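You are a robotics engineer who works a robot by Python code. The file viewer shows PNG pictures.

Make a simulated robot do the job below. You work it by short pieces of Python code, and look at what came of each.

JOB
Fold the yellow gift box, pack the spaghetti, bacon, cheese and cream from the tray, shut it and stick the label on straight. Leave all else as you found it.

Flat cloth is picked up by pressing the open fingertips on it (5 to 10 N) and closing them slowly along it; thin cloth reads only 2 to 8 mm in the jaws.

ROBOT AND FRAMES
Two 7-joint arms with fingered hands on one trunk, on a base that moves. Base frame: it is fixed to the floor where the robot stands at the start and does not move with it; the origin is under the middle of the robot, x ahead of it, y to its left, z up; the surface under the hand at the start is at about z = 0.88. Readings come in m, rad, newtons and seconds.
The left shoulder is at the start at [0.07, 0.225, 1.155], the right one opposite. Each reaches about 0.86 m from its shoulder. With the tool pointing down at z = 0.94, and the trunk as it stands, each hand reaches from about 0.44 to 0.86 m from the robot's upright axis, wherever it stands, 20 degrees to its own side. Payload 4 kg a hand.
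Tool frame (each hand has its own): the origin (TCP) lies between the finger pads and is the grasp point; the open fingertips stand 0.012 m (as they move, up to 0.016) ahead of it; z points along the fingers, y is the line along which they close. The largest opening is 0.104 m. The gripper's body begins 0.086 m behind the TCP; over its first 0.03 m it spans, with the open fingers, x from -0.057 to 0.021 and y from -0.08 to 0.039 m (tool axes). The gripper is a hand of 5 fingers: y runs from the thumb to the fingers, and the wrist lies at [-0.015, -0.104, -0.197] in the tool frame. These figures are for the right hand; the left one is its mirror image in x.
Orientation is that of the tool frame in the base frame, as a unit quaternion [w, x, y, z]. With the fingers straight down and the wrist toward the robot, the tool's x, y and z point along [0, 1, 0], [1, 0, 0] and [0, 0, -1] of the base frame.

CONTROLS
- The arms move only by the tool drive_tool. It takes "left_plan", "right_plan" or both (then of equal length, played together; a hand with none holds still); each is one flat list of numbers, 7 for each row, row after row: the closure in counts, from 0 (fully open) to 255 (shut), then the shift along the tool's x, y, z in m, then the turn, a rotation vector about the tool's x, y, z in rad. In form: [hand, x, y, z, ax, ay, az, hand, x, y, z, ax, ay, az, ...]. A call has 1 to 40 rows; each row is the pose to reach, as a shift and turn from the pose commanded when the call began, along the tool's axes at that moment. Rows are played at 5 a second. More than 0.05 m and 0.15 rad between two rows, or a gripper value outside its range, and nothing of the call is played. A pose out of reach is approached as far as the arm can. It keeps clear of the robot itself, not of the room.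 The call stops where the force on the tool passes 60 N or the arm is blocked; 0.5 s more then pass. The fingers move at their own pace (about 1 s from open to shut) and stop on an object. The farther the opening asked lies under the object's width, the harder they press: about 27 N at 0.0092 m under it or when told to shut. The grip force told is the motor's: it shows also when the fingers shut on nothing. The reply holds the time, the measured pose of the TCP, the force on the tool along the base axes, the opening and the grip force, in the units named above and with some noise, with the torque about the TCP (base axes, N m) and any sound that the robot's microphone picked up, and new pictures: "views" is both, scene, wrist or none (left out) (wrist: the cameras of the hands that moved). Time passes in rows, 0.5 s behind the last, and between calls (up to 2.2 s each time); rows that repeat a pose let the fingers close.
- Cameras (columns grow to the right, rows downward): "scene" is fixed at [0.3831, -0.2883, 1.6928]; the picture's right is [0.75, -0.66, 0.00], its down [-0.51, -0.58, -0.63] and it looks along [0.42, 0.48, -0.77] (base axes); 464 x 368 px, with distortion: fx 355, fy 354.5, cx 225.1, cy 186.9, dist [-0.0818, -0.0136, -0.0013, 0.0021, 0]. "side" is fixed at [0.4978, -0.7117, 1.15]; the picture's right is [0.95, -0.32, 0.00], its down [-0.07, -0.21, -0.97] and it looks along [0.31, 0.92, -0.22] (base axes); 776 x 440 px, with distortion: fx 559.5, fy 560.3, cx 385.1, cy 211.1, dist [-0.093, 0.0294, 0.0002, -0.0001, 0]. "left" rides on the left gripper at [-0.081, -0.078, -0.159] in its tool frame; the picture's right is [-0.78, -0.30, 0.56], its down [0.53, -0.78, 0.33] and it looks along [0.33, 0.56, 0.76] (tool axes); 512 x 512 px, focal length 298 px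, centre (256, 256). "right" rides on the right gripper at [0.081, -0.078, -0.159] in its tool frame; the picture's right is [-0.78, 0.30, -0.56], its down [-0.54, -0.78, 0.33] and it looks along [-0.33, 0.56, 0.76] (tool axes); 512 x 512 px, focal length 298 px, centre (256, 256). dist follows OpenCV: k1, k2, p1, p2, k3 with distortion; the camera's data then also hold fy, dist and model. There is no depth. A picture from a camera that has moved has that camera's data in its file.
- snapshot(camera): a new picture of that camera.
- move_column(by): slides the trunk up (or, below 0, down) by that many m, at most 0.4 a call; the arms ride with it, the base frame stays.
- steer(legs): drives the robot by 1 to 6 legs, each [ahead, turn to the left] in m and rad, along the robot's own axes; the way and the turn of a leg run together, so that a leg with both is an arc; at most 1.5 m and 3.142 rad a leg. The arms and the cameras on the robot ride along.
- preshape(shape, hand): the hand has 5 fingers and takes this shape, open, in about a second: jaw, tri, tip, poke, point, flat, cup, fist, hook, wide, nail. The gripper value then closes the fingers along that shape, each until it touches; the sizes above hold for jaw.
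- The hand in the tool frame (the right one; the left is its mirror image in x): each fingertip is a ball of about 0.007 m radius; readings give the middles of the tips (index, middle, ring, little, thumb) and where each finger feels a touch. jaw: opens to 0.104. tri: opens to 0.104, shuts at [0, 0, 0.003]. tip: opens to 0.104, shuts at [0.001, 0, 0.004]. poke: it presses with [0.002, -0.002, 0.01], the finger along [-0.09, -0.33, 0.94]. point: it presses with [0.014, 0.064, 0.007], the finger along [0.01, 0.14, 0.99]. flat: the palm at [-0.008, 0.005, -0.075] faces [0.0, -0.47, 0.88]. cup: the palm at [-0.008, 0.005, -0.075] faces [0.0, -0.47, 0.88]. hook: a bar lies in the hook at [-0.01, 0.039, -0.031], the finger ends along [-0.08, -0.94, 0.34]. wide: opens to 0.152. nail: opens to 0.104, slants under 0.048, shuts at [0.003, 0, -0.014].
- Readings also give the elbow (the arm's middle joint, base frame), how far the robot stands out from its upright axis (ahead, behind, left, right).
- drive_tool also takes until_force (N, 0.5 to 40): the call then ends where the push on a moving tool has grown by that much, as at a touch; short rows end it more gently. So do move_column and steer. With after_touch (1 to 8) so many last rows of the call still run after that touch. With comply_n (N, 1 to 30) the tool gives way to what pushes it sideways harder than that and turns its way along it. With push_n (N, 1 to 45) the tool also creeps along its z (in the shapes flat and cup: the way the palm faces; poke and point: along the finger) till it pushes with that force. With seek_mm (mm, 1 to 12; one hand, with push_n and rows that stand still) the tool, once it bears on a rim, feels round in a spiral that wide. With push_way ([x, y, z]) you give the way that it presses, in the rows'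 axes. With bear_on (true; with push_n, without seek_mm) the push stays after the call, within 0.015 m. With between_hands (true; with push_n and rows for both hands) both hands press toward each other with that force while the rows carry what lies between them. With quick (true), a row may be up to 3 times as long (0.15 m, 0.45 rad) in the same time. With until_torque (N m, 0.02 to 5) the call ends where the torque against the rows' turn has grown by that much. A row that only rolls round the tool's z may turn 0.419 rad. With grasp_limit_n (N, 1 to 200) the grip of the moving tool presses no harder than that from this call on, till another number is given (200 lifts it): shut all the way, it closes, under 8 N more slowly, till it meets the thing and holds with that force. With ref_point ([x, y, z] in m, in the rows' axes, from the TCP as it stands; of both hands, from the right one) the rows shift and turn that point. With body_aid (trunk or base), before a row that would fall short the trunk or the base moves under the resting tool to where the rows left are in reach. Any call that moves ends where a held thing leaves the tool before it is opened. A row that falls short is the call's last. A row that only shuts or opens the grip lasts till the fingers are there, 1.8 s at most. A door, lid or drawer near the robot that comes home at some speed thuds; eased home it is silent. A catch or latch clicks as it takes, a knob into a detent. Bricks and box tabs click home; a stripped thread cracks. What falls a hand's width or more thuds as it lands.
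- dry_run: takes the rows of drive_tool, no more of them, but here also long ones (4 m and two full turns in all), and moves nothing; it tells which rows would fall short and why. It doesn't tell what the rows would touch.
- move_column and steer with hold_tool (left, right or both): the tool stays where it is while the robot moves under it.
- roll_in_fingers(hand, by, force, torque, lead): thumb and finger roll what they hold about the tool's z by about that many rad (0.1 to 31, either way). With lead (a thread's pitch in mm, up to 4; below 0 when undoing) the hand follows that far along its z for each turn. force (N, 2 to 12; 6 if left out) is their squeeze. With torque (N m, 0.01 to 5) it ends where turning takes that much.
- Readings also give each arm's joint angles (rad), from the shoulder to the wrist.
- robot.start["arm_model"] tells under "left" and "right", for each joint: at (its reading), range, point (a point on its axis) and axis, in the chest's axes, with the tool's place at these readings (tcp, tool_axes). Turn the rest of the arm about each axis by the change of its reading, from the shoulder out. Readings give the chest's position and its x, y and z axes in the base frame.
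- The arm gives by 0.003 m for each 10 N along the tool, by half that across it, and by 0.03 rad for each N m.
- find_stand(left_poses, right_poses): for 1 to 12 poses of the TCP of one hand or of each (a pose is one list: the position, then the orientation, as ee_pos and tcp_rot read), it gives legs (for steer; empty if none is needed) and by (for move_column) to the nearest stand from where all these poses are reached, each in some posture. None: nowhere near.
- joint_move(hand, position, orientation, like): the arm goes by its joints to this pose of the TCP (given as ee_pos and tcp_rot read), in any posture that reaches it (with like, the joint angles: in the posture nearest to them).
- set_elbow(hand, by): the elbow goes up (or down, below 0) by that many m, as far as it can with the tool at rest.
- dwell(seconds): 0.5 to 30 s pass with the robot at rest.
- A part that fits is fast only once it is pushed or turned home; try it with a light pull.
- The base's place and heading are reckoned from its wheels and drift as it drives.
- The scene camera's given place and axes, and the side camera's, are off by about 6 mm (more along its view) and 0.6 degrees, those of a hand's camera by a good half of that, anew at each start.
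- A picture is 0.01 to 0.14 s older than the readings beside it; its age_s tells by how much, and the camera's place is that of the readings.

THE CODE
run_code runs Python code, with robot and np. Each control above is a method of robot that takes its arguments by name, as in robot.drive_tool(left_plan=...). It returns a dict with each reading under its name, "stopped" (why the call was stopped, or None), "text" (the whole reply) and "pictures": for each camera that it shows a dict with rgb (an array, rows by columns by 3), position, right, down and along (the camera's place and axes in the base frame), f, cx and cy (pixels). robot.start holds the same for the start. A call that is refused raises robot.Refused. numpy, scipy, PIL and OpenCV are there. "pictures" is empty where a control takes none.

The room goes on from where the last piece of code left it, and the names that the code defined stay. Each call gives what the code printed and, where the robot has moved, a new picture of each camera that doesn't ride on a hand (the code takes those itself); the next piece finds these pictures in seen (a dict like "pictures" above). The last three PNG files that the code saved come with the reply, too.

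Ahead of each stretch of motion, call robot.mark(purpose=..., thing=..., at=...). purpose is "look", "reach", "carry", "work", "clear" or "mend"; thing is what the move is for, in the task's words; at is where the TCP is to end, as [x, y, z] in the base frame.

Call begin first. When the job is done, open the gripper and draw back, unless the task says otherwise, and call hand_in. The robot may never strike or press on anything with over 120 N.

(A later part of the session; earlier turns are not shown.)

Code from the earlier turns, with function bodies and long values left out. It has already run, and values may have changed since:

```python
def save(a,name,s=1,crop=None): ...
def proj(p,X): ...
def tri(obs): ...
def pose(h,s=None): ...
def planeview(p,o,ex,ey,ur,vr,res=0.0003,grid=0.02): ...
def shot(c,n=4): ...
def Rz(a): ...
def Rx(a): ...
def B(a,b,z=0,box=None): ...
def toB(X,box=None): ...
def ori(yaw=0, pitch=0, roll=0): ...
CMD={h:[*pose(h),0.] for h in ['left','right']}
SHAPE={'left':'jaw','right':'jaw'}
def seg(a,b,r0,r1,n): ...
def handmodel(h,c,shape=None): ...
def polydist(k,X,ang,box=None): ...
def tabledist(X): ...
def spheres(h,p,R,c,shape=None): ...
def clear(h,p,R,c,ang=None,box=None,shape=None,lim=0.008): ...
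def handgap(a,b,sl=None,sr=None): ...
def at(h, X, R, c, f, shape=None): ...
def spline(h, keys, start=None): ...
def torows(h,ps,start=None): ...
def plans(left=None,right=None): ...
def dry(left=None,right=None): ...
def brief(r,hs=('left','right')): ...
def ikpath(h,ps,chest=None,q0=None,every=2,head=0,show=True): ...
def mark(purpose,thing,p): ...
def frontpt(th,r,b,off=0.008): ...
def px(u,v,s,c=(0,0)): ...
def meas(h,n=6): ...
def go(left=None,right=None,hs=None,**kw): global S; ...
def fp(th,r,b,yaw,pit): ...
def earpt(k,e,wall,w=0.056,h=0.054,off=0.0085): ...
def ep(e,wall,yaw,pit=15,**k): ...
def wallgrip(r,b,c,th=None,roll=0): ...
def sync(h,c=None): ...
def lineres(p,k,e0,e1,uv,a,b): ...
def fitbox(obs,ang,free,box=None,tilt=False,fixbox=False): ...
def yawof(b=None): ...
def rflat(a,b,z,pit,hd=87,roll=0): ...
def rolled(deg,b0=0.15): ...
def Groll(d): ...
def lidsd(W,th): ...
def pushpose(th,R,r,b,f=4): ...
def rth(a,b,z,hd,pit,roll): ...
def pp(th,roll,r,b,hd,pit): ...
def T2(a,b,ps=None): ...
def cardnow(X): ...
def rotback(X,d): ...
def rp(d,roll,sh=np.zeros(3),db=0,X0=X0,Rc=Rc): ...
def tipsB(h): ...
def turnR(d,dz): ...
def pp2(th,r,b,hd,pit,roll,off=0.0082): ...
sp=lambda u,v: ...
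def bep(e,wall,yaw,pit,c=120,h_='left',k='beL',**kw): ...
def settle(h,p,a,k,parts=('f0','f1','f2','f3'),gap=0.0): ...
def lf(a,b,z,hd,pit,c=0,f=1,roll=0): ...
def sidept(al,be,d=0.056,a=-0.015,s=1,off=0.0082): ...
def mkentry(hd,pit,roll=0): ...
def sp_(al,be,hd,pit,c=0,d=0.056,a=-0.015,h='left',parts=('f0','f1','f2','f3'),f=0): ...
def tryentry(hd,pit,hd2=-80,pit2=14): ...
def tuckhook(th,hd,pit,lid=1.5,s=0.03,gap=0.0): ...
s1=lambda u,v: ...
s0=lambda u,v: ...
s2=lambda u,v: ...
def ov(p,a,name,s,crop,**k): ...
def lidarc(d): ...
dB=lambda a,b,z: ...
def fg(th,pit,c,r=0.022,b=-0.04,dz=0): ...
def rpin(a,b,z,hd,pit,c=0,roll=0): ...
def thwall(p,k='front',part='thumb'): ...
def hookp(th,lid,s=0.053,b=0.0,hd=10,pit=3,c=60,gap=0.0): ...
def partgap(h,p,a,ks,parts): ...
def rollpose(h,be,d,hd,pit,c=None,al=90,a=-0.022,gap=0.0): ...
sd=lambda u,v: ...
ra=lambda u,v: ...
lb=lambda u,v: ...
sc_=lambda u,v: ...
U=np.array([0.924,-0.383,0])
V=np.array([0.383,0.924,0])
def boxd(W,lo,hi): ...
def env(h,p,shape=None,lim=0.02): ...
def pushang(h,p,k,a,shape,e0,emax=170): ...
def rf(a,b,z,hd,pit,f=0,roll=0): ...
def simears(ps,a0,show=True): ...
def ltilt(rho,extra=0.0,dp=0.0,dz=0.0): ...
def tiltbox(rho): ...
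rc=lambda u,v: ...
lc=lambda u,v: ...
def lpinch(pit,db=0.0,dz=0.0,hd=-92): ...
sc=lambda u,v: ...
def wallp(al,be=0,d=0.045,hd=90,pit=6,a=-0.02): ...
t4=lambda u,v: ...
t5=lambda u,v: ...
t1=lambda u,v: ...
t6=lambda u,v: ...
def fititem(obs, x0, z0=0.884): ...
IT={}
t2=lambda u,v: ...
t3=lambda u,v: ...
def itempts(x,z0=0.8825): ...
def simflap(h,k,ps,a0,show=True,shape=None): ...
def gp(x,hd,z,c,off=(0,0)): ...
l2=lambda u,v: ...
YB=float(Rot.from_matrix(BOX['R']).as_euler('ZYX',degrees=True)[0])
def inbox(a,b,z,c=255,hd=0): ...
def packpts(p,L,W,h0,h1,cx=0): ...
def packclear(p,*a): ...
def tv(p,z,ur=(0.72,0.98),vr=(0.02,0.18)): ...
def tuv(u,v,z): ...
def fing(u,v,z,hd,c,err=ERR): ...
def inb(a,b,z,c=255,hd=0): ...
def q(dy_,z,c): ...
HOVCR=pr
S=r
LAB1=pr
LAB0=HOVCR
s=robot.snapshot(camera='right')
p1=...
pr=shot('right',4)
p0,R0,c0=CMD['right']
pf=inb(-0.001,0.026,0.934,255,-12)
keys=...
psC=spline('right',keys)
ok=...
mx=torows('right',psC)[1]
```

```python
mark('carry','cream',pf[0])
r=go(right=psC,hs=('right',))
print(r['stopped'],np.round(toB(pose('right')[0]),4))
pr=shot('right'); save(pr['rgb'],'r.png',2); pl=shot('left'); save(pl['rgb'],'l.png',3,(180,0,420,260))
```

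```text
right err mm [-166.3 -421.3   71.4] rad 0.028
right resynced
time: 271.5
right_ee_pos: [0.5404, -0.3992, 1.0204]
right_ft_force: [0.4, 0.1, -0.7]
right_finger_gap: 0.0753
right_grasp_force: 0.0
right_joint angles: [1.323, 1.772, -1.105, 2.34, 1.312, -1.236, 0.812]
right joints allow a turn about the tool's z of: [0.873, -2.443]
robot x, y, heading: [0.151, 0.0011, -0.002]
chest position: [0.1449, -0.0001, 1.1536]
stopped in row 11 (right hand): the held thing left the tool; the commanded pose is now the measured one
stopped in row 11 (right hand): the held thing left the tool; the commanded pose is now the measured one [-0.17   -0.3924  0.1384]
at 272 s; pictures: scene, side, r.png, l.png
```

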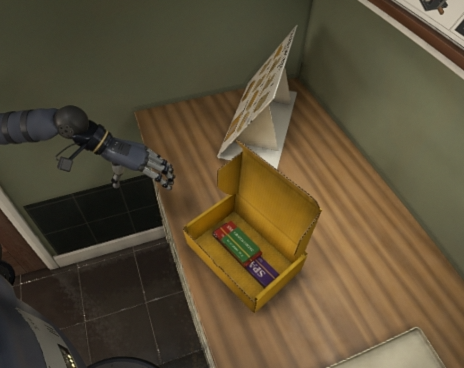

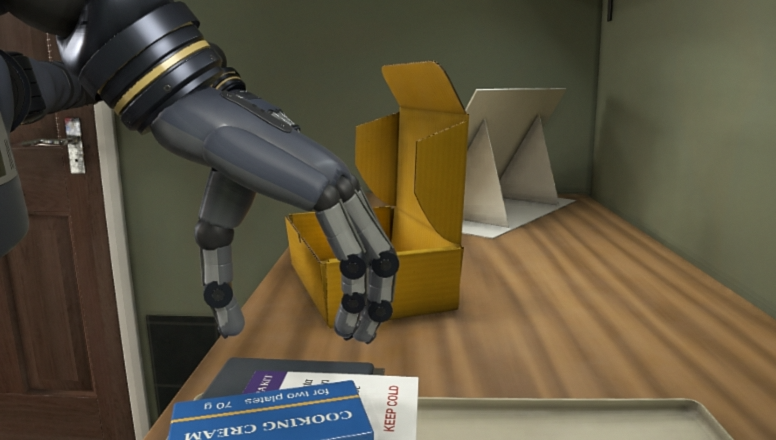

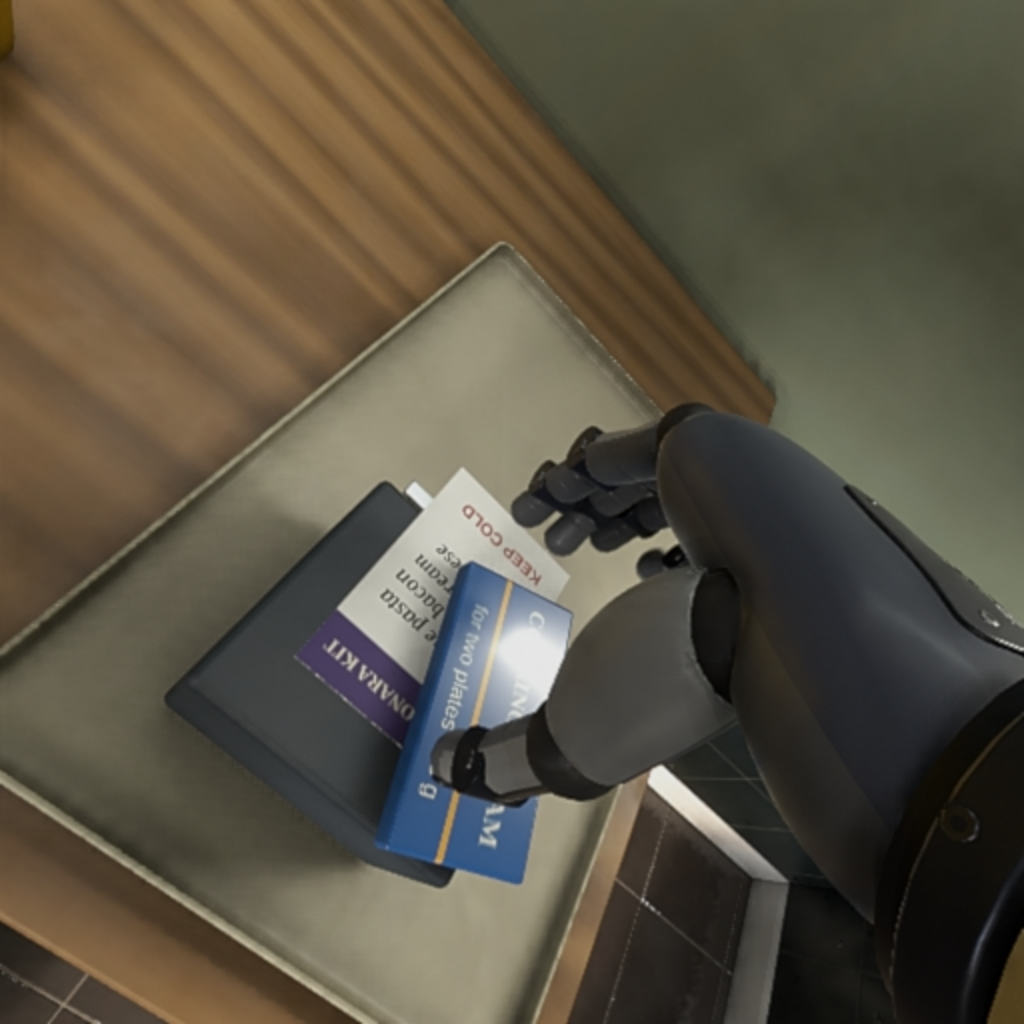

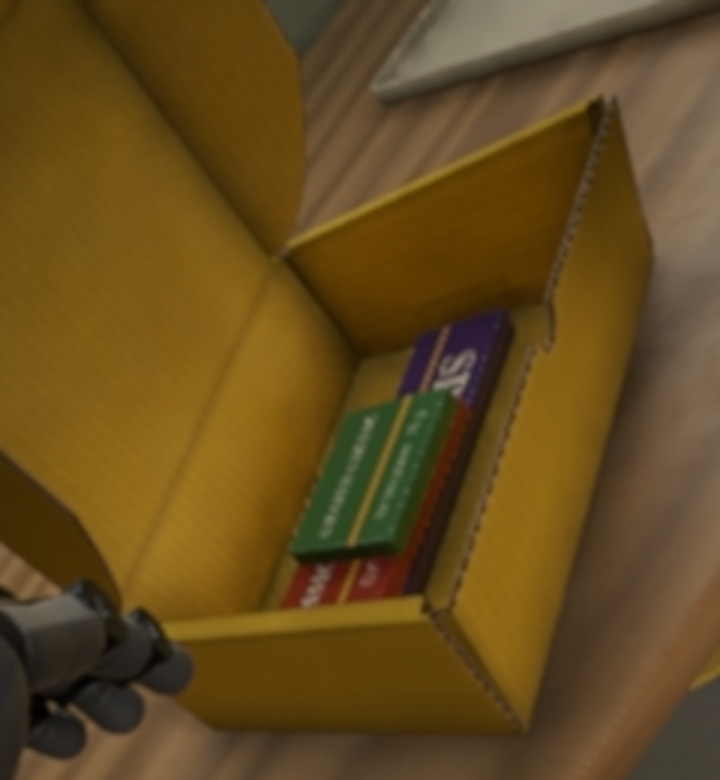

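```python
pr=shot('right',8); pd_=shot('side',8); CR2=pr; CR2d=pd_
print(S['text'][-900:])
save(pr['rgb'],'r.png',5,(130,220,330,460)); save(pd_['rgb'],'d.png',4,(140,330,440,440))
# label corners from the two earlier pictures
for nm,uv0,uv1 in (('hdrL',(35,305),(19,77)),('hdrR',(268,526),(359,415)),('freeR',(486,338),(592,214)),('freeL',(342,177),(414,1))):
    X=tri([(LAB0,px(*uv0,2)),(LAB1,px(*uv1,2))]); print(nm,X)
```

```text
ht_ee_pos: [0.5404, -0.3992, 1.0204]
right_tcp_rot: [-0.003, 0.765, 0.644, -0.001]
right_ft_force: [0.4, 0.1, -0.7]
right_torque: [0.01, -0.02, 0.03]
right_finger_gap: 0.0753
right_grasp_force: 0.0
right_shape: wide
right_fingertips: [[0.0058, 0.0445, 0.0036], [-0.0119, 0.0424, 0.0043], [-0.0274, 0.0522, 0.0001], [-0.042, 0.0421, -0.0132], [0.0, -0.0421, 0.0041]]
right_joint angles: [1.323, 1.772, -1.105, 2.34, 1.312, -1.236, 0.812]
right_elbow: [0.1736, -0.552, 1.1753]
right joints allow a turn about the tool's z of: [0.873, -2.443]
trunk travel left (down, up): [-0.649, 0.291]
robot x, y, heading: [0.151, 0.0011, -0.002]
stands out: [0.529, 0.27, 0.618, 0.623]
chest position: [0.1449, -0.0001, 1.1536]
chest axes: [[1.0, 0.0001, 0.0023], [-0.0001, 1.0, 0.001], [-0.0023, -0.001, 1.0]]
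stopped in row 11 (right hand): the held thing left the tool; the commanded pose is now the measured one
hdrL (array([ 0.52247394, -0.35289049,  0.95838219]), [array([-0.7, -0.1]), array([1. , 0.3])])
hdrR (array([ 0.49354137, -0.4220124 ,  0.95731278]), [array([-0.7, -0.5]), array([0.9, 0.8])])
freeR (array([ 0.59950088, -0.46649497,  0.95640007]), [array([-0.5, -0.5]), array([0.6, 0.7])])
freeL (array([ 0.6291455 , -0.39651481,  0.9561555 ]), [array([-0.3, -0.2]), array([0.3, 0.3])])
at 274 s; pictures: r.png, d.png
```

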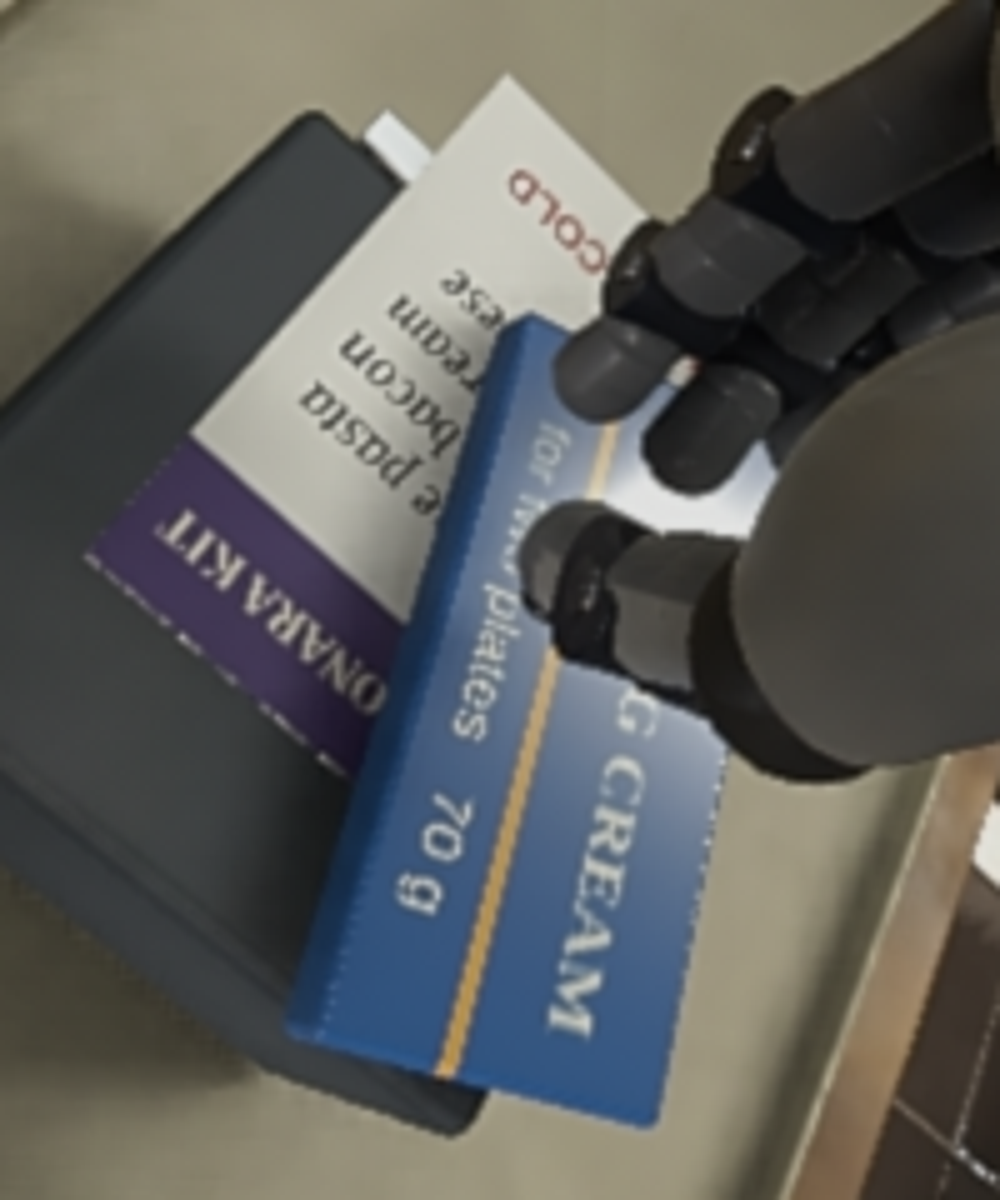

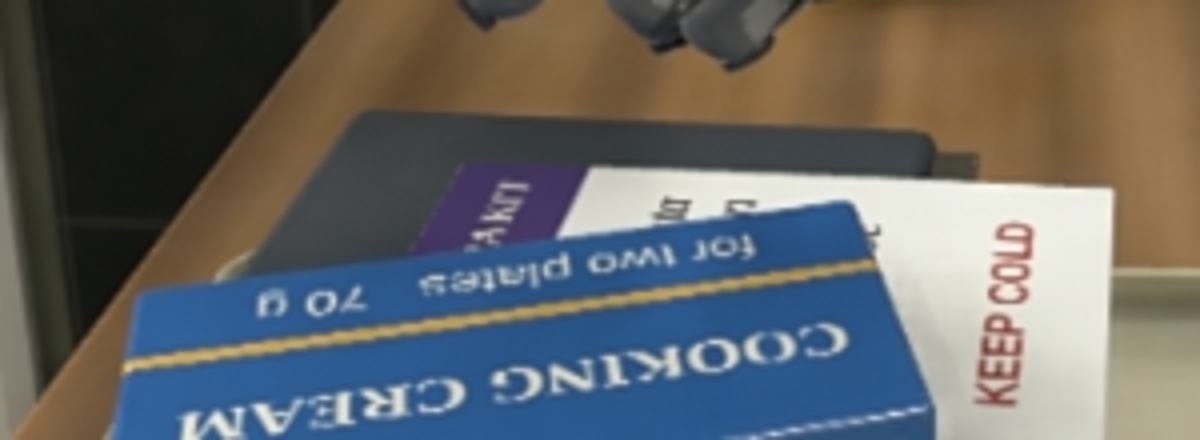

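```python
LABEL=dict(hL=np.array([0.5225,-0.3529,0.9584]),hR=np.array([0.4935,-0.4220,0.9573]),fR=np.array([0.5995,-0.4665,0.9564]),fL=np.array([0.6291,-0.3965,0.9562]))
r_=lambda u,v:px(u,v,5,(130,220)); d_=lambda u,v:px(u,v,4,(140,330))
obs=[(pr,(1,1,1),r_(535,322)),(pr,(-1,1,1),r_(315,1040)),(pr,(-1,-1,1),r_(657,1128)),(pr,(-1,1,0),r_(285,1030)),
     (pd_,(1,1,1),d_(848,200)),(pd_,(-1,1,1),d_(135,292)),(pd_,(1,-1,1),d_(932,408))]
x=fititem(obs,[0.52,-0.44,-5,0.108,0.056,0.97],z0=0.9575); IT['cream']=x
P=itempts(x,0.9575); print(np.round(np.c_[P@U,P@V,P[:,2]],4))
for k,v in LABEL.items(): print(k,np.round(proj(pr,v)),np.round([v@U,v@V],4))
print(px(90,555,5,(130,220)),px(507,73,5,(130,220)))
save(planeview(pr,[0,0,0.9575],U,-V,(0.55,0.77),(0.08,0.26),res=0.00025,grid=0.02),'a.png',1)
```

```text
[ 0.5218 -0.4292 -3.9412  0.1069  0.0551  0.9725] res [-0.5 -0.6  1.2  0.7  0.5  0.7 -1.5  0.1  0.2  0.9  1.4  0.4 -0.4 -0.6]
[[ 0.6046 -0.2399  0.9725]
 [ 0.706  -0.2058  0.9725]
 [ 0.6884 -0.1536  0.9725]
 [ 0.5871 -0.1876  0.9725]
 [ 0.6046 -0.2399  0.9575]
 [ 0.706  -0.2058  0.9575]
 [ 0.6884 -0.1536  0.9575]
 [ 0.5871 -0.1876  0.9575]]
hL [148. 332.] [ 0.618 -0.126]
hR [222. 396.] [ 0.6176 -0.2009]
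fR [284. 289.] [ 0.7326 -0.2014]
fL [230. 235.] [ 0.7331 -0.1254]
(147.5, 330.5) (230.9, 234.1)
at 274 s; pictures: a.png
```

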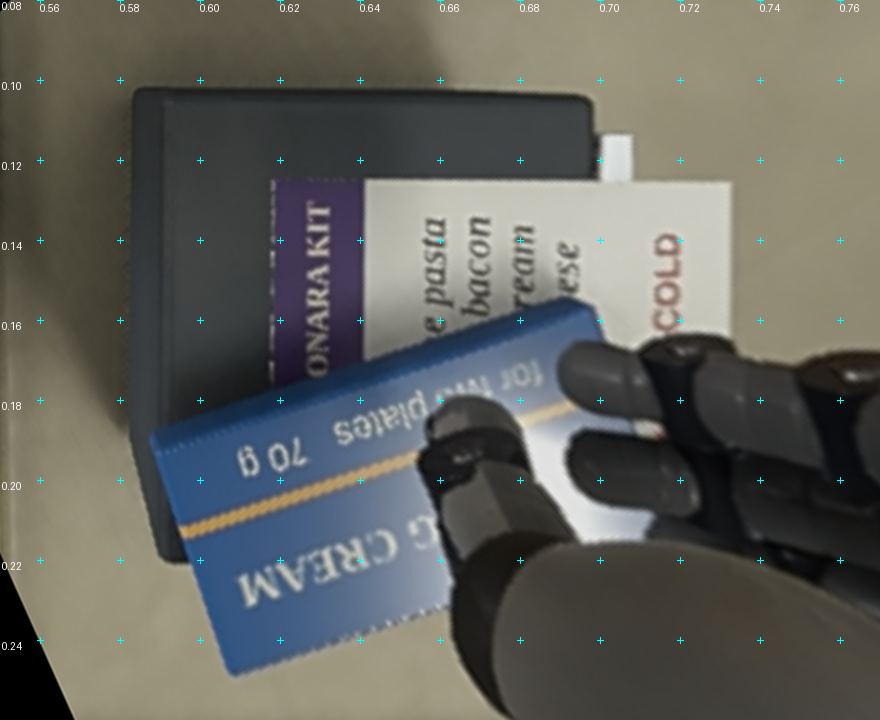

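```python
Rg=ori(86,3); pgc=np.array([0.5218,-0.4292,0.9685])+Rg@[0.008,0,0]+np.array([0.0025,0.004,-0.001])
mark('mend','cream',pgc)
r=robot.preshape(shape='jaw',hand='right'); S=r; SHAPE['right']='jaw'
sync('right',0)
p0,R0,_=CMD['right']; print(np.round(p0,4))
ps=spline('right',[(8,(np.array([0.527,-0.414,1.014]),ori(42,1.5),40)),(7,(pgc+[0,0,0.032],ori(84,3),72)),(2,(pgc+[0,0,0.022],Rg,75))])
print(torows('right',ps)[1]); ikpath('right',ps,every=4)
if torows('right',ps)[1][1]<0.149:
    r=go(right=ps,hs=('right',)); print(r['stopped'])
    p,R=pose('right'); T=np.array(S['right_fingertips'])@R.T+p
    print(np.round((T-np.r_[x[:2],0])@Rz(x[2]),4))
    pr=shot('right',6); save(pr['rgb'],'r.png',2); pd_=shot('side',6); save(pd_['rgb'],'d.png',3,(100,240,480,440))
```

```text
[ 0.5431 -0.3991  1.0185]
[0.00536934 0.13844803]
0 [ 1.31  1.8  -1.1   2.33  1.34 -1.19  0.74] e0 a0 elb [ 0.17 -0.55  1.18]
4 [ 1.32  1.88 -1.17  2.2   1.73 -1.    0.  ] e0 a0 elb [ 0.14 -0.54  1.18]
8 [ 1.38  1.82 -1.25  2.    2.1  -1.15 -0.73] e0 a0 elb [ 0.16 -0.55  1.17]
12 [ 1.4   1.7  -1.29  1.81  2.27 -1.43 -1.23] e0 a0 elb [ 0.2  -0.55  1.16]
16 [ 1.37  1.65 -1.3   1.75  2.28 -1.5  -1.39] e0 a0 elb [ 0.21 -0.55  1.16]
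right err mm [-1.2 -1.   1.1] rad 0.004
time: 278.5
right_ee_pos: [0.5151, -0.4256, 0.9906]
right_ft_force: [-0.1, 0.9, -0.8]
right_finger_gap: 0.0769
right_grasp_force: 0.0
right_joint angles: [1.393, 1.646, -1.328, 1.754, 2.283, -1.503, -1.395]
right joints allow a turn about the tool's z of: [2.793, -1.92]
robot x, y, heading: [0.1511, 0.0011, -0.002]
chest position: [0.1488, 0.0001, 1.1562]
None
[[-0.012   0.0469  0.9893]
 [ 0.0036  0.0473  0.9887]
 [ 0.0202  0.0486  0.9925]
 [ 0.0351  0.0477  1.0066]
 [-0.0068 -0.0419  0.9846]]
at 279 s; pictures: scene, side, r.png, d.png
```

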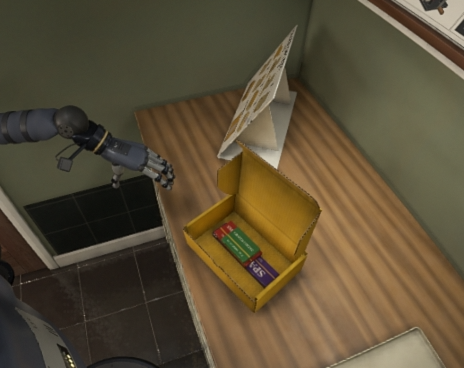

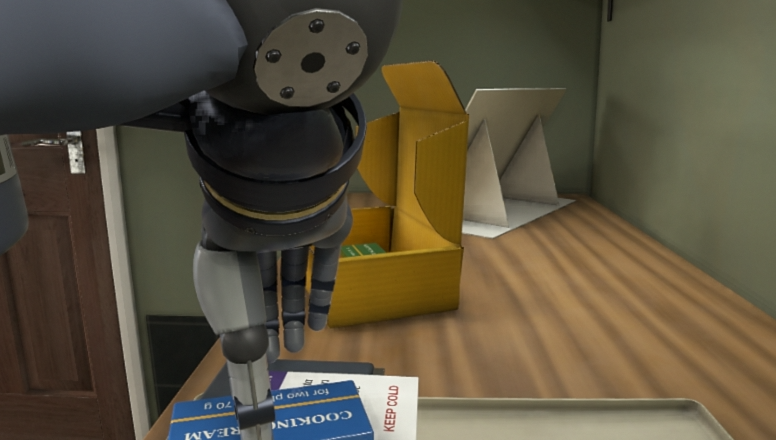

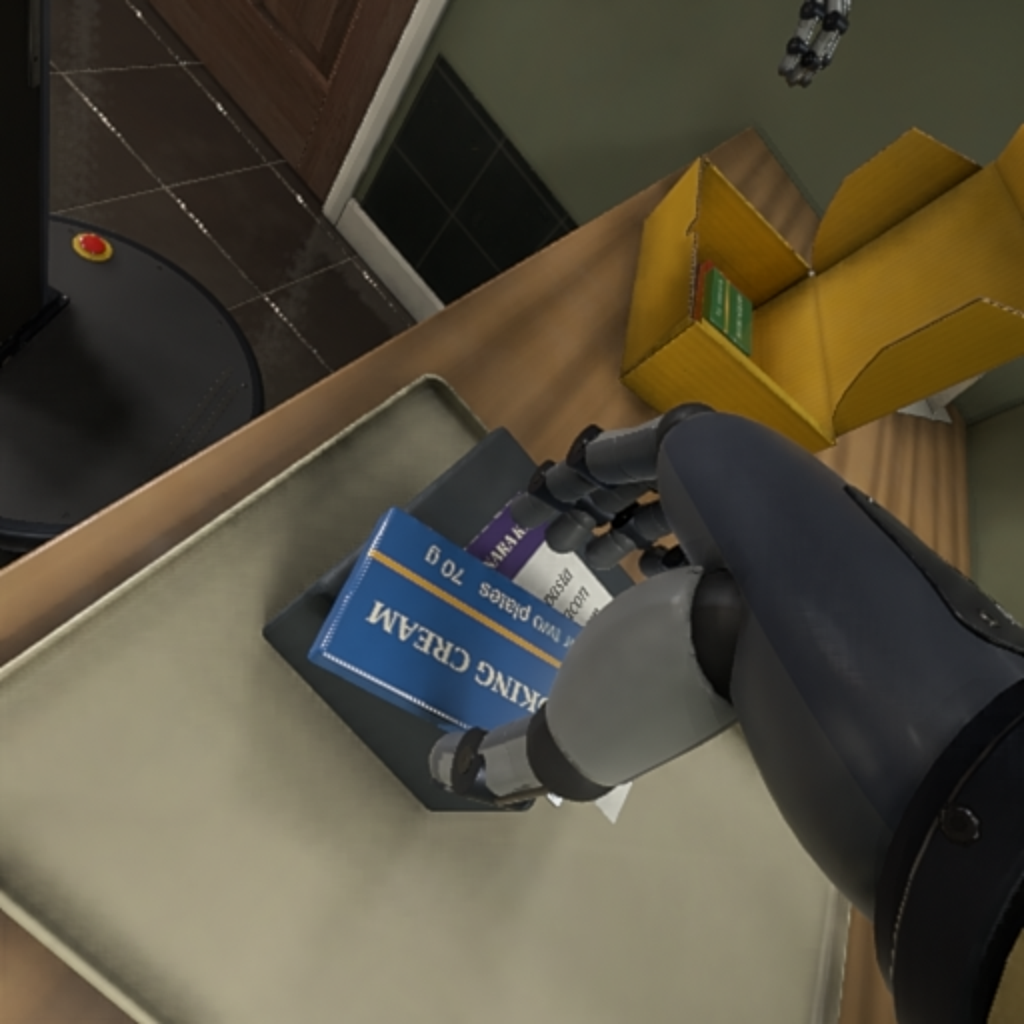

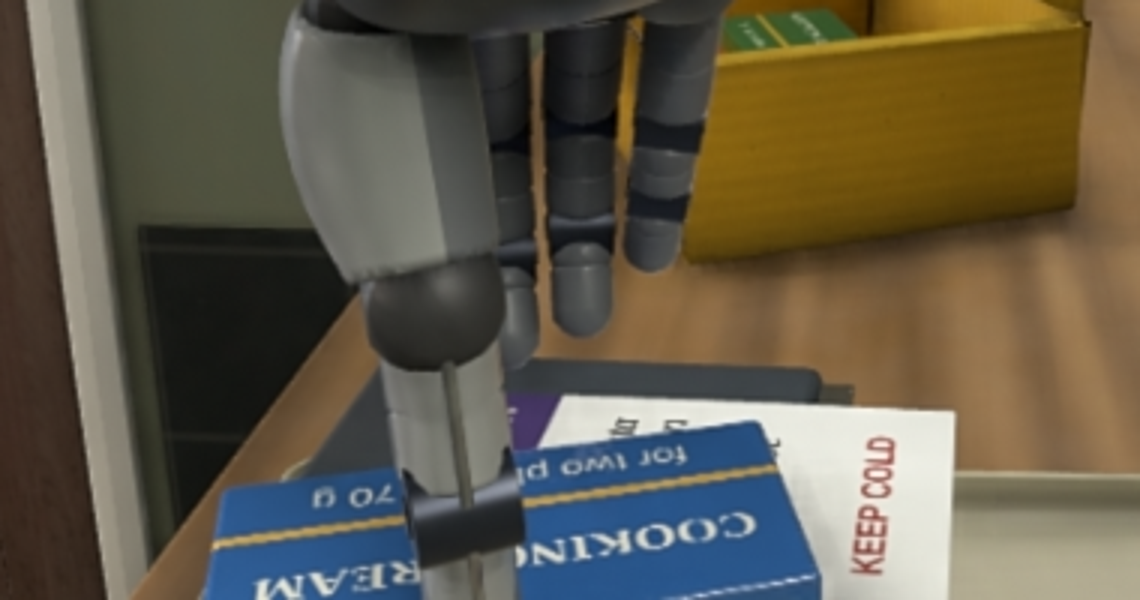

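```python
obs2=obs+[(pr,(-1,1,1),px(392,507,2)),(pr,(-1,-1,1),px(317,650,2)),(pr,(-1,-1,0),px(309,659,2))]
x=fititem(obs2,x,z0=0.9585)
p0,R0,c0=CMD['right']
pt=p0+np.array([0,0,-0.0218])-0.002*Rz(86)[:,0]
mark('mend','cream',pt)
r=go(right=spline('right',[(4,(pt,R0,75))]),hs=('right',),until_force=2.5); print(r['stopped'])
p,R=pose('right'); T=np.array(S['right_fingertips'])@R.T+p
print(np.round((T-np.r_[x[:2],0])@Rz(x[2]),4))
pr=shot('right',6); save(pr['rgb'],'r.png',3,(130,200,390,440)); pd_=shot('side',6); save(pd_['rgb'],'d.png',3,(100,240,480,440))
```

```text
[ 0.5221 -0.429  -3.575   0.1065  0.055   0.9723] res [-1.2 -0.7  1.5  0.   0.6 -0.5 -0.5 -0.3 -0.   1.   2.1  0.9 -0.2 -0.9
 -0.2 -1.1  0.5 -0.5 -3.  -0.4]
right err mm [ 1.  -0.4  2.2] rad 0.004
time: 279.8
right_ee_pos: [0.5172, -0.427, 0.9699]
right_ft_force: [0.1, -0.1, 2.8]
right_finger_gap: 0.0768
right_grasp_force: 0.0
right_touch: [-, [-0.0094, 0.0445, 0.0116], -, -, -]
right_joint angles: [1.358, 1.649, -1.36, 1.752, 2.278, -1.456, -1.442]
right joints allow a turn about the tool's z of: [2.967, -1.92]
robot x, y, heading: [0.1511, 0.0011, -0.002]
chest position: [0.1487, 0.0002, 1.1562]
None
[[-0.0098  0.0455  0.9686]
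 [ 0.0058  0.0459  0.968 ]
 [ 0.0224  0.047   0.9718]
 [ 0.0376  0.0461  0.9864]
 [-0.0052 -0.0433  0.9639]]
at 280 s; pictures: scene, side, r.png, d.png
```

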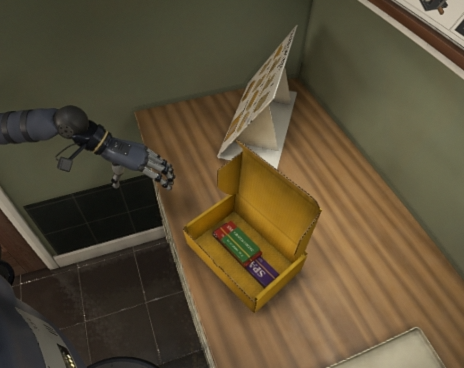

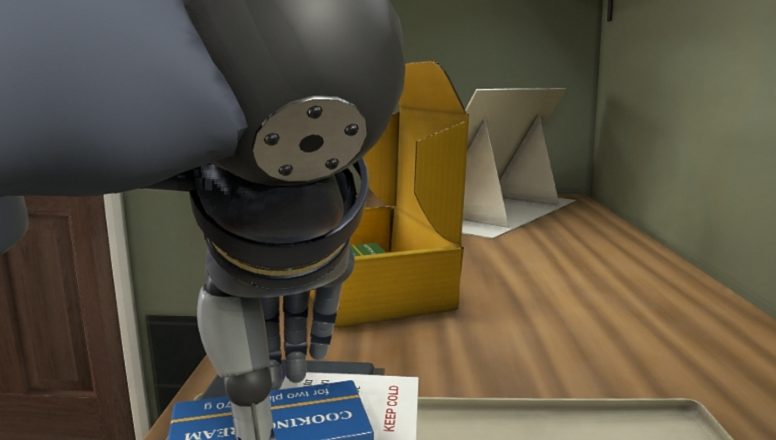

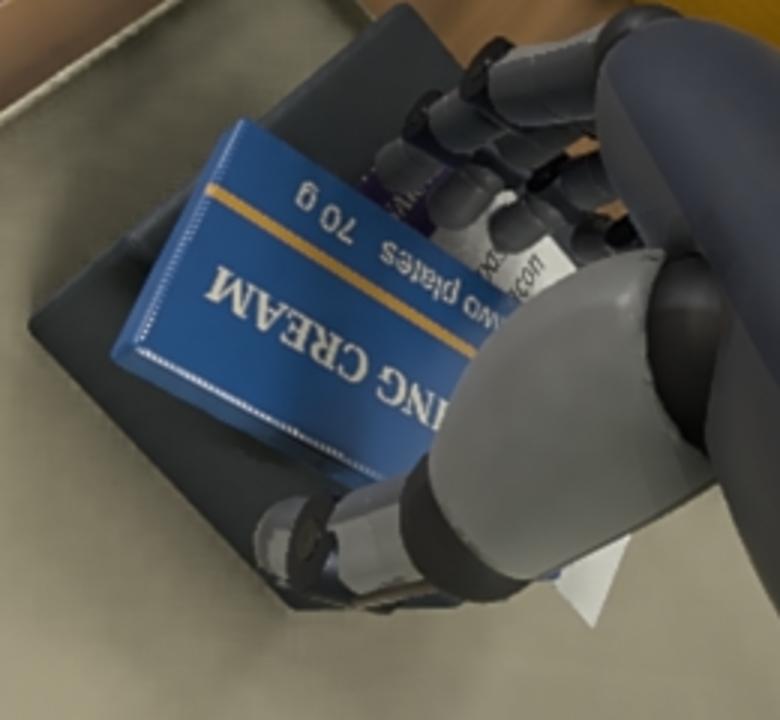

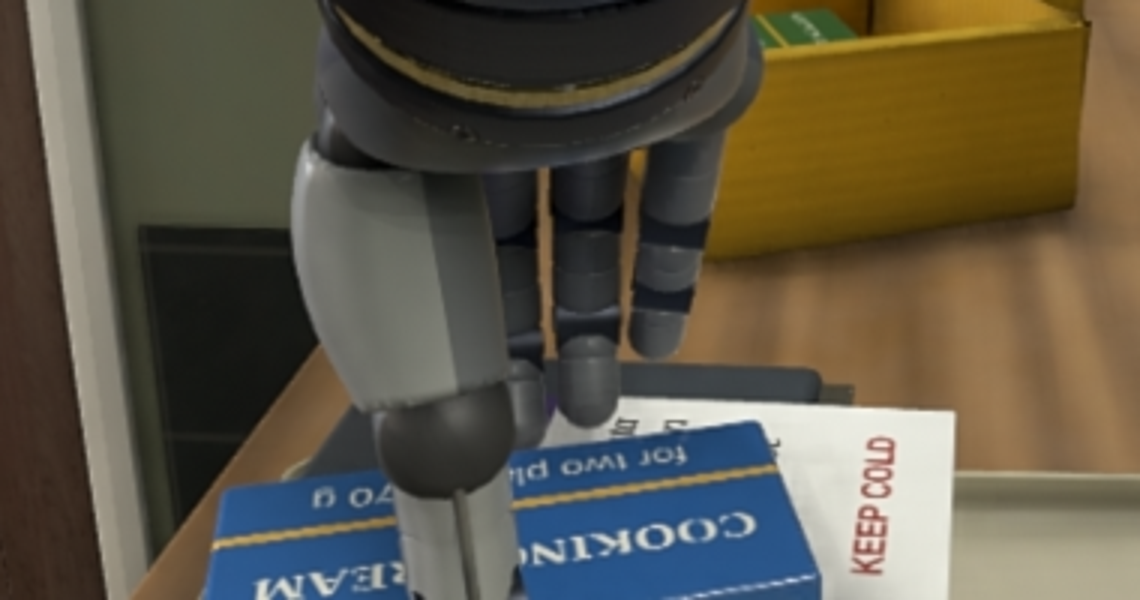

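```python
p0,R0,c0=CMD['right']; p1=p0+[0,0,0.0021]; p2=p1-0.0012*Rz(86)[:,0]
r=go(right=[(p1,R0,75),(p2,R0,255),(p2,R0,255),(p2,R0,255)],hs=('right',),grasp_limit_n=12)
print(np.round(np.array(S['right_fingertips']),4))
pr=shot('right',6); save(pr['rgb'],'r.png',3,(130,200,390,440)); pd_=shot('side',6); save(pd_['rgb'],'d.png',3,(100,240,480,440))
```

```text
right err mm [ 0.2 -0.2  1.3] rad 0.003
time: 281.1
right_ee_pos: [0.5163, -0.428, 0.9711]
right_ft_force: [-0.2, -0.5, 0.3]
right_mean force: [0.46, 0.13, 0.18]
right_finger_gap: 0.0582
right_grasp_force: 0.1
right_touch: [-, [-0.0117, 0.0245, 0.0046], [-0.0269, 0.024, -0.0001], -, [-0.0001, -0.0327, 0.0046]]
right_joint angles: [1.36, 1.651, -1.356, 1.751, 2.279, -1.461, -1.44]
right joints allow a turn about the tool's z of: [2.967, -1.92]
robot x, y, heading: [0.1511, 0.0011, -0.002]
chest position: [0.1488, 0.0002, 1.1562]
[[ 0.0059  0.0329  0.0046]
 [-0.0116  0.0303  0.0046]
 [-0.0266  0.0288 -0.0002]
 [-0.0422  0.0309 -0.012 ]
 [-0.0001 -0.0395  0.0035]]
at 281 s; pictures: scene, side, r.png, d.png
```

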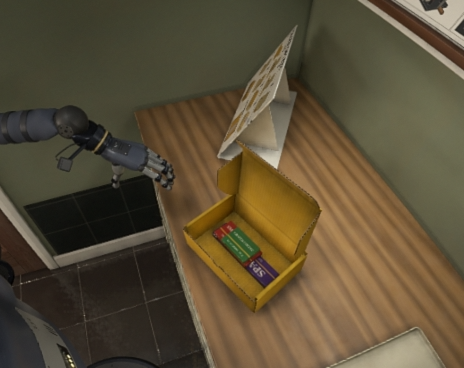

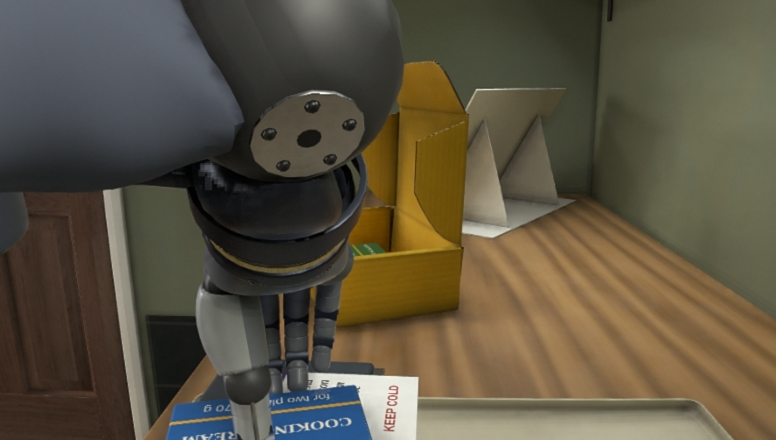

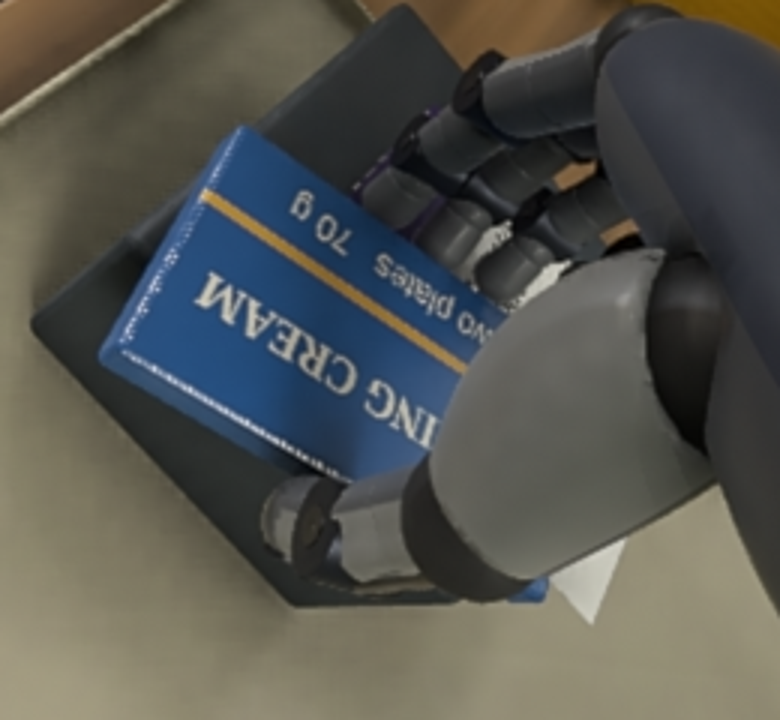

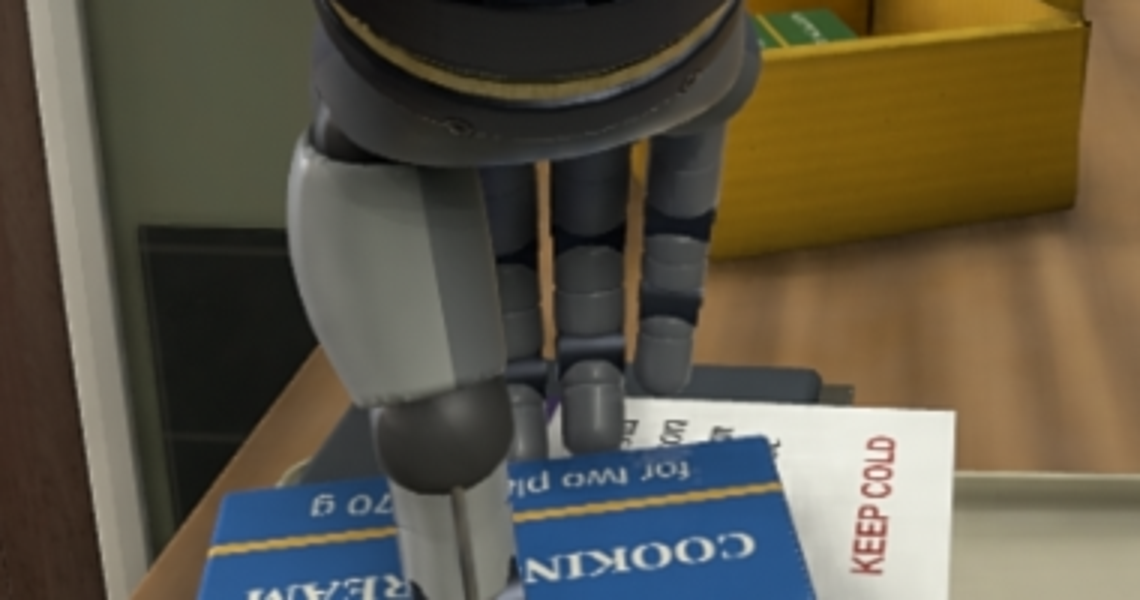

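```python
p0,R0,c0=CMD['right']
ps=[(p0,R0,255),(p0,R0,255),(p0+[0,0,0.005],R0,255),(p0+[0,0,0.014],R0,255),(p0+[0,0,0.022],R0,255)]
r=go(right=ps,hs=('right',),grasp_limit_n=14); print(r['stopped'])
pr=shot('right',6); save(pr['rgb'],'r.png',3,(130,200,390,440)); pd_=shot('side',6); save(pd_['rgb'],'d.png',3,(100,240,480,440))
```

```text
right err mm [ 0.3 -0.3  0.8] rad 0.004
time: 283.2
right_ee_pos: [0.5164, -0.4281, 0.9926]
right_ft_force: [-1.4, -0.6, -1.1]
right_finger_gap: 0.0483
right_grasp_force: 14.2
right_touch: [[0.0058, 0.0245, 0.0039], [-0.0113, 0.0228, 0.0038], [-0.0266, 0.0218, -0.0003], -, [0.0011, -0.0343, 0.0035]]
right_joint angles: [1.382, 1.648, -1.312, 1.749, 2.285, -1.51, -1.396]
right joints allow a turn about the tool's z of: [2.793, -0.873]
robot x, y, heading: [0.1511, 0.0011, -0.002]
chest position: [0.1489, -0.0, 1.1562]
None
at 283 s; pictures: scene, side, r.png, d.png
```

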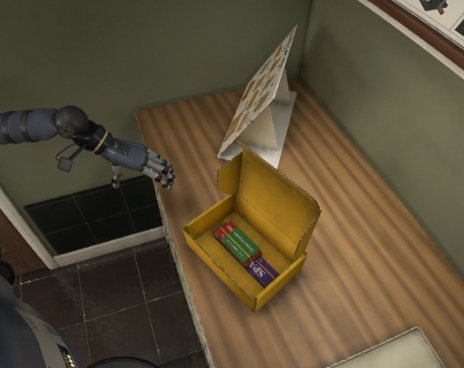

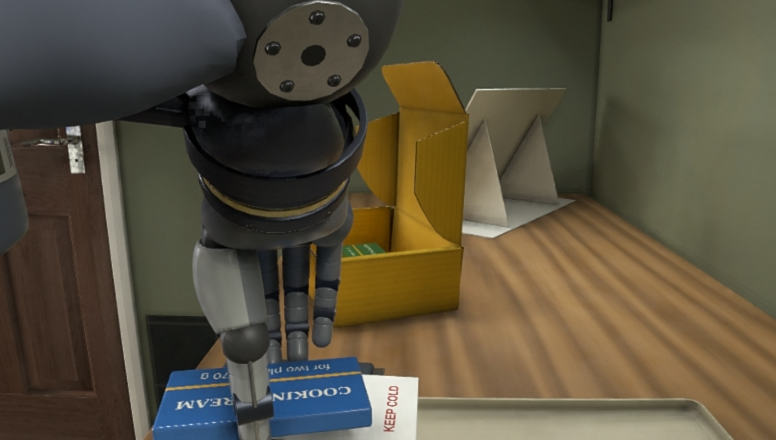

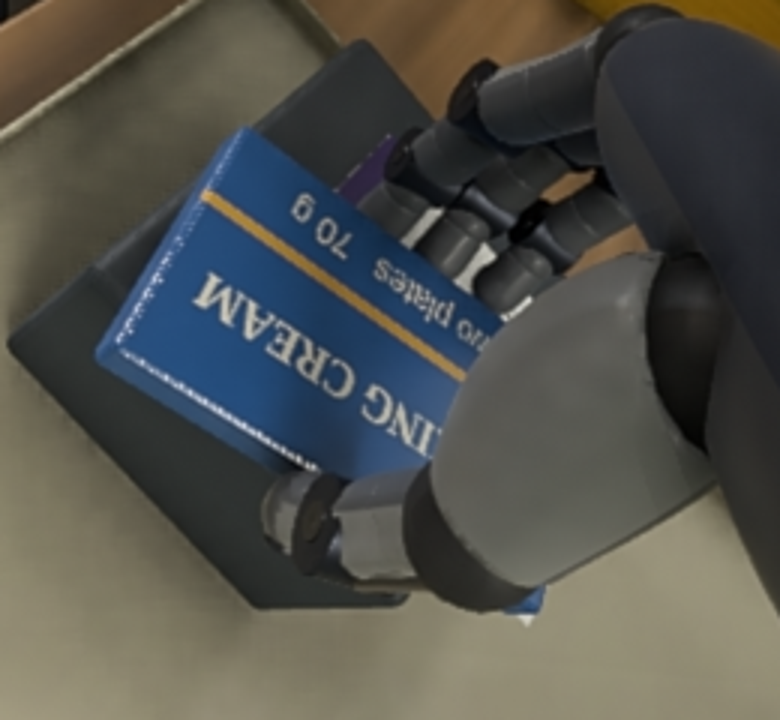

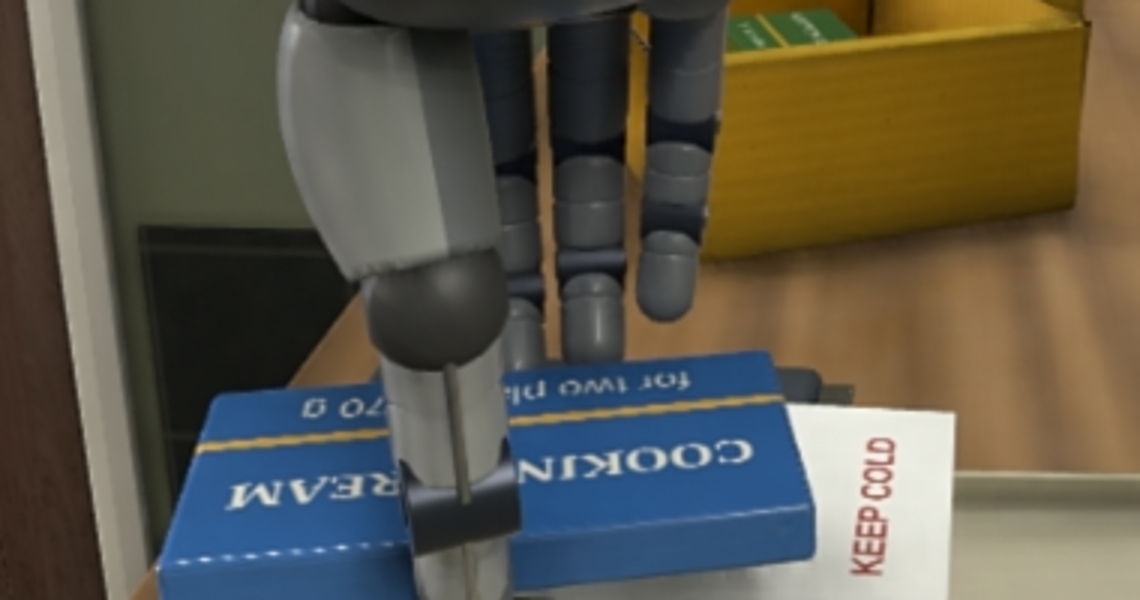

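```python
p0,R0,c0=CMD['right']
Rf=ori(YB+4,3); pfin=inb(0.0115,0.026,0.9345)[0]
keys=[(3,(np.array([0.532,-0.395,1.016]),ori(74,3),255)),
 (5,(np.array([0.59,-0.28,1.022]),ori(42,3),255)),
 (4,(B(-0.064,-0.16,0.14),ori(YB+18,3),255)),
 (3,(B(-0.058,-0.05,0.135),ori(YB+8,3),255)),
 (3,(B(-0.016,0.018,0.108),Rf,255)),
 (3,(pfin+[0,0,0.014],Rf,255))]
psC=spline('right',keys)
ok=True
for i,p in enumerate(psC):
    c=clear('right',p[0],p[1],118,lim=0.014); k=packclear(p,0.108,0.07,-0.003,0.012,-0.006); e=[x_ for x_ in env('right',(p[0],p[1],118),lim=0.02) if 'tray' not in x_]
    if c or k or e: print(i,c,k,e)
    if any(int(s.split()[-1])<8 for s in c+e) or any(v[1]<9 for v in k): ok=False
mx=torows('right',psC)[1]; print(mx,handgap(CMD['left'],(pfin,Rf,112)),ok)
if ok and mx[0]<0.0495 and mx[1]<0.149:
    mark('carry','cream',pfin)
    r=go(right=psC,hs=('right',))
    print(r['stopped'],np.round(toB(pose('right')[0]),4))
    pr=shot('right'); save(pr['rgb'],'r.png',2); pl=shot('left'); save(pl['rgb'],'l.png',3,(180,0,420,260))
```

```text
20 ['lid-f1 12'] [] []
[0.03960906 0.12004498] (np.float64(0.07), 'f0', 'cam') True
right err mm [1.7 0.6 0.7] rad 0.007
time: 287.8
right_ee_pos: [0.7209, 0.0228, 0.9502]
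right_ft_force: [-0.1, -0.4, -1.3]
right_finger_gap: 0.0484
right_grasp_force: 14.0
right_touch: [[0.0059, 0.023, 0.005], [-0.0101, 0.0231, 0.0044], [-0.0268, 0.0219, 0.0004], -, [0.0006, -0.0346, 0.0032]]
right_joint angles: [1.489, 0.305, -1.511, 1.723, 0.817, -1.447, 1.356]
right joints allow a turn about the tool's z of: [2.094, -2.793]
robot x, y, heading: [0.1511, 0.0011, -0.002]
chest position: [0.148, 0.0003, 1.154]
None [0.0153 0.0276 0.0682]
at 288 s; pictures: scene, side, r.png, l.png
```

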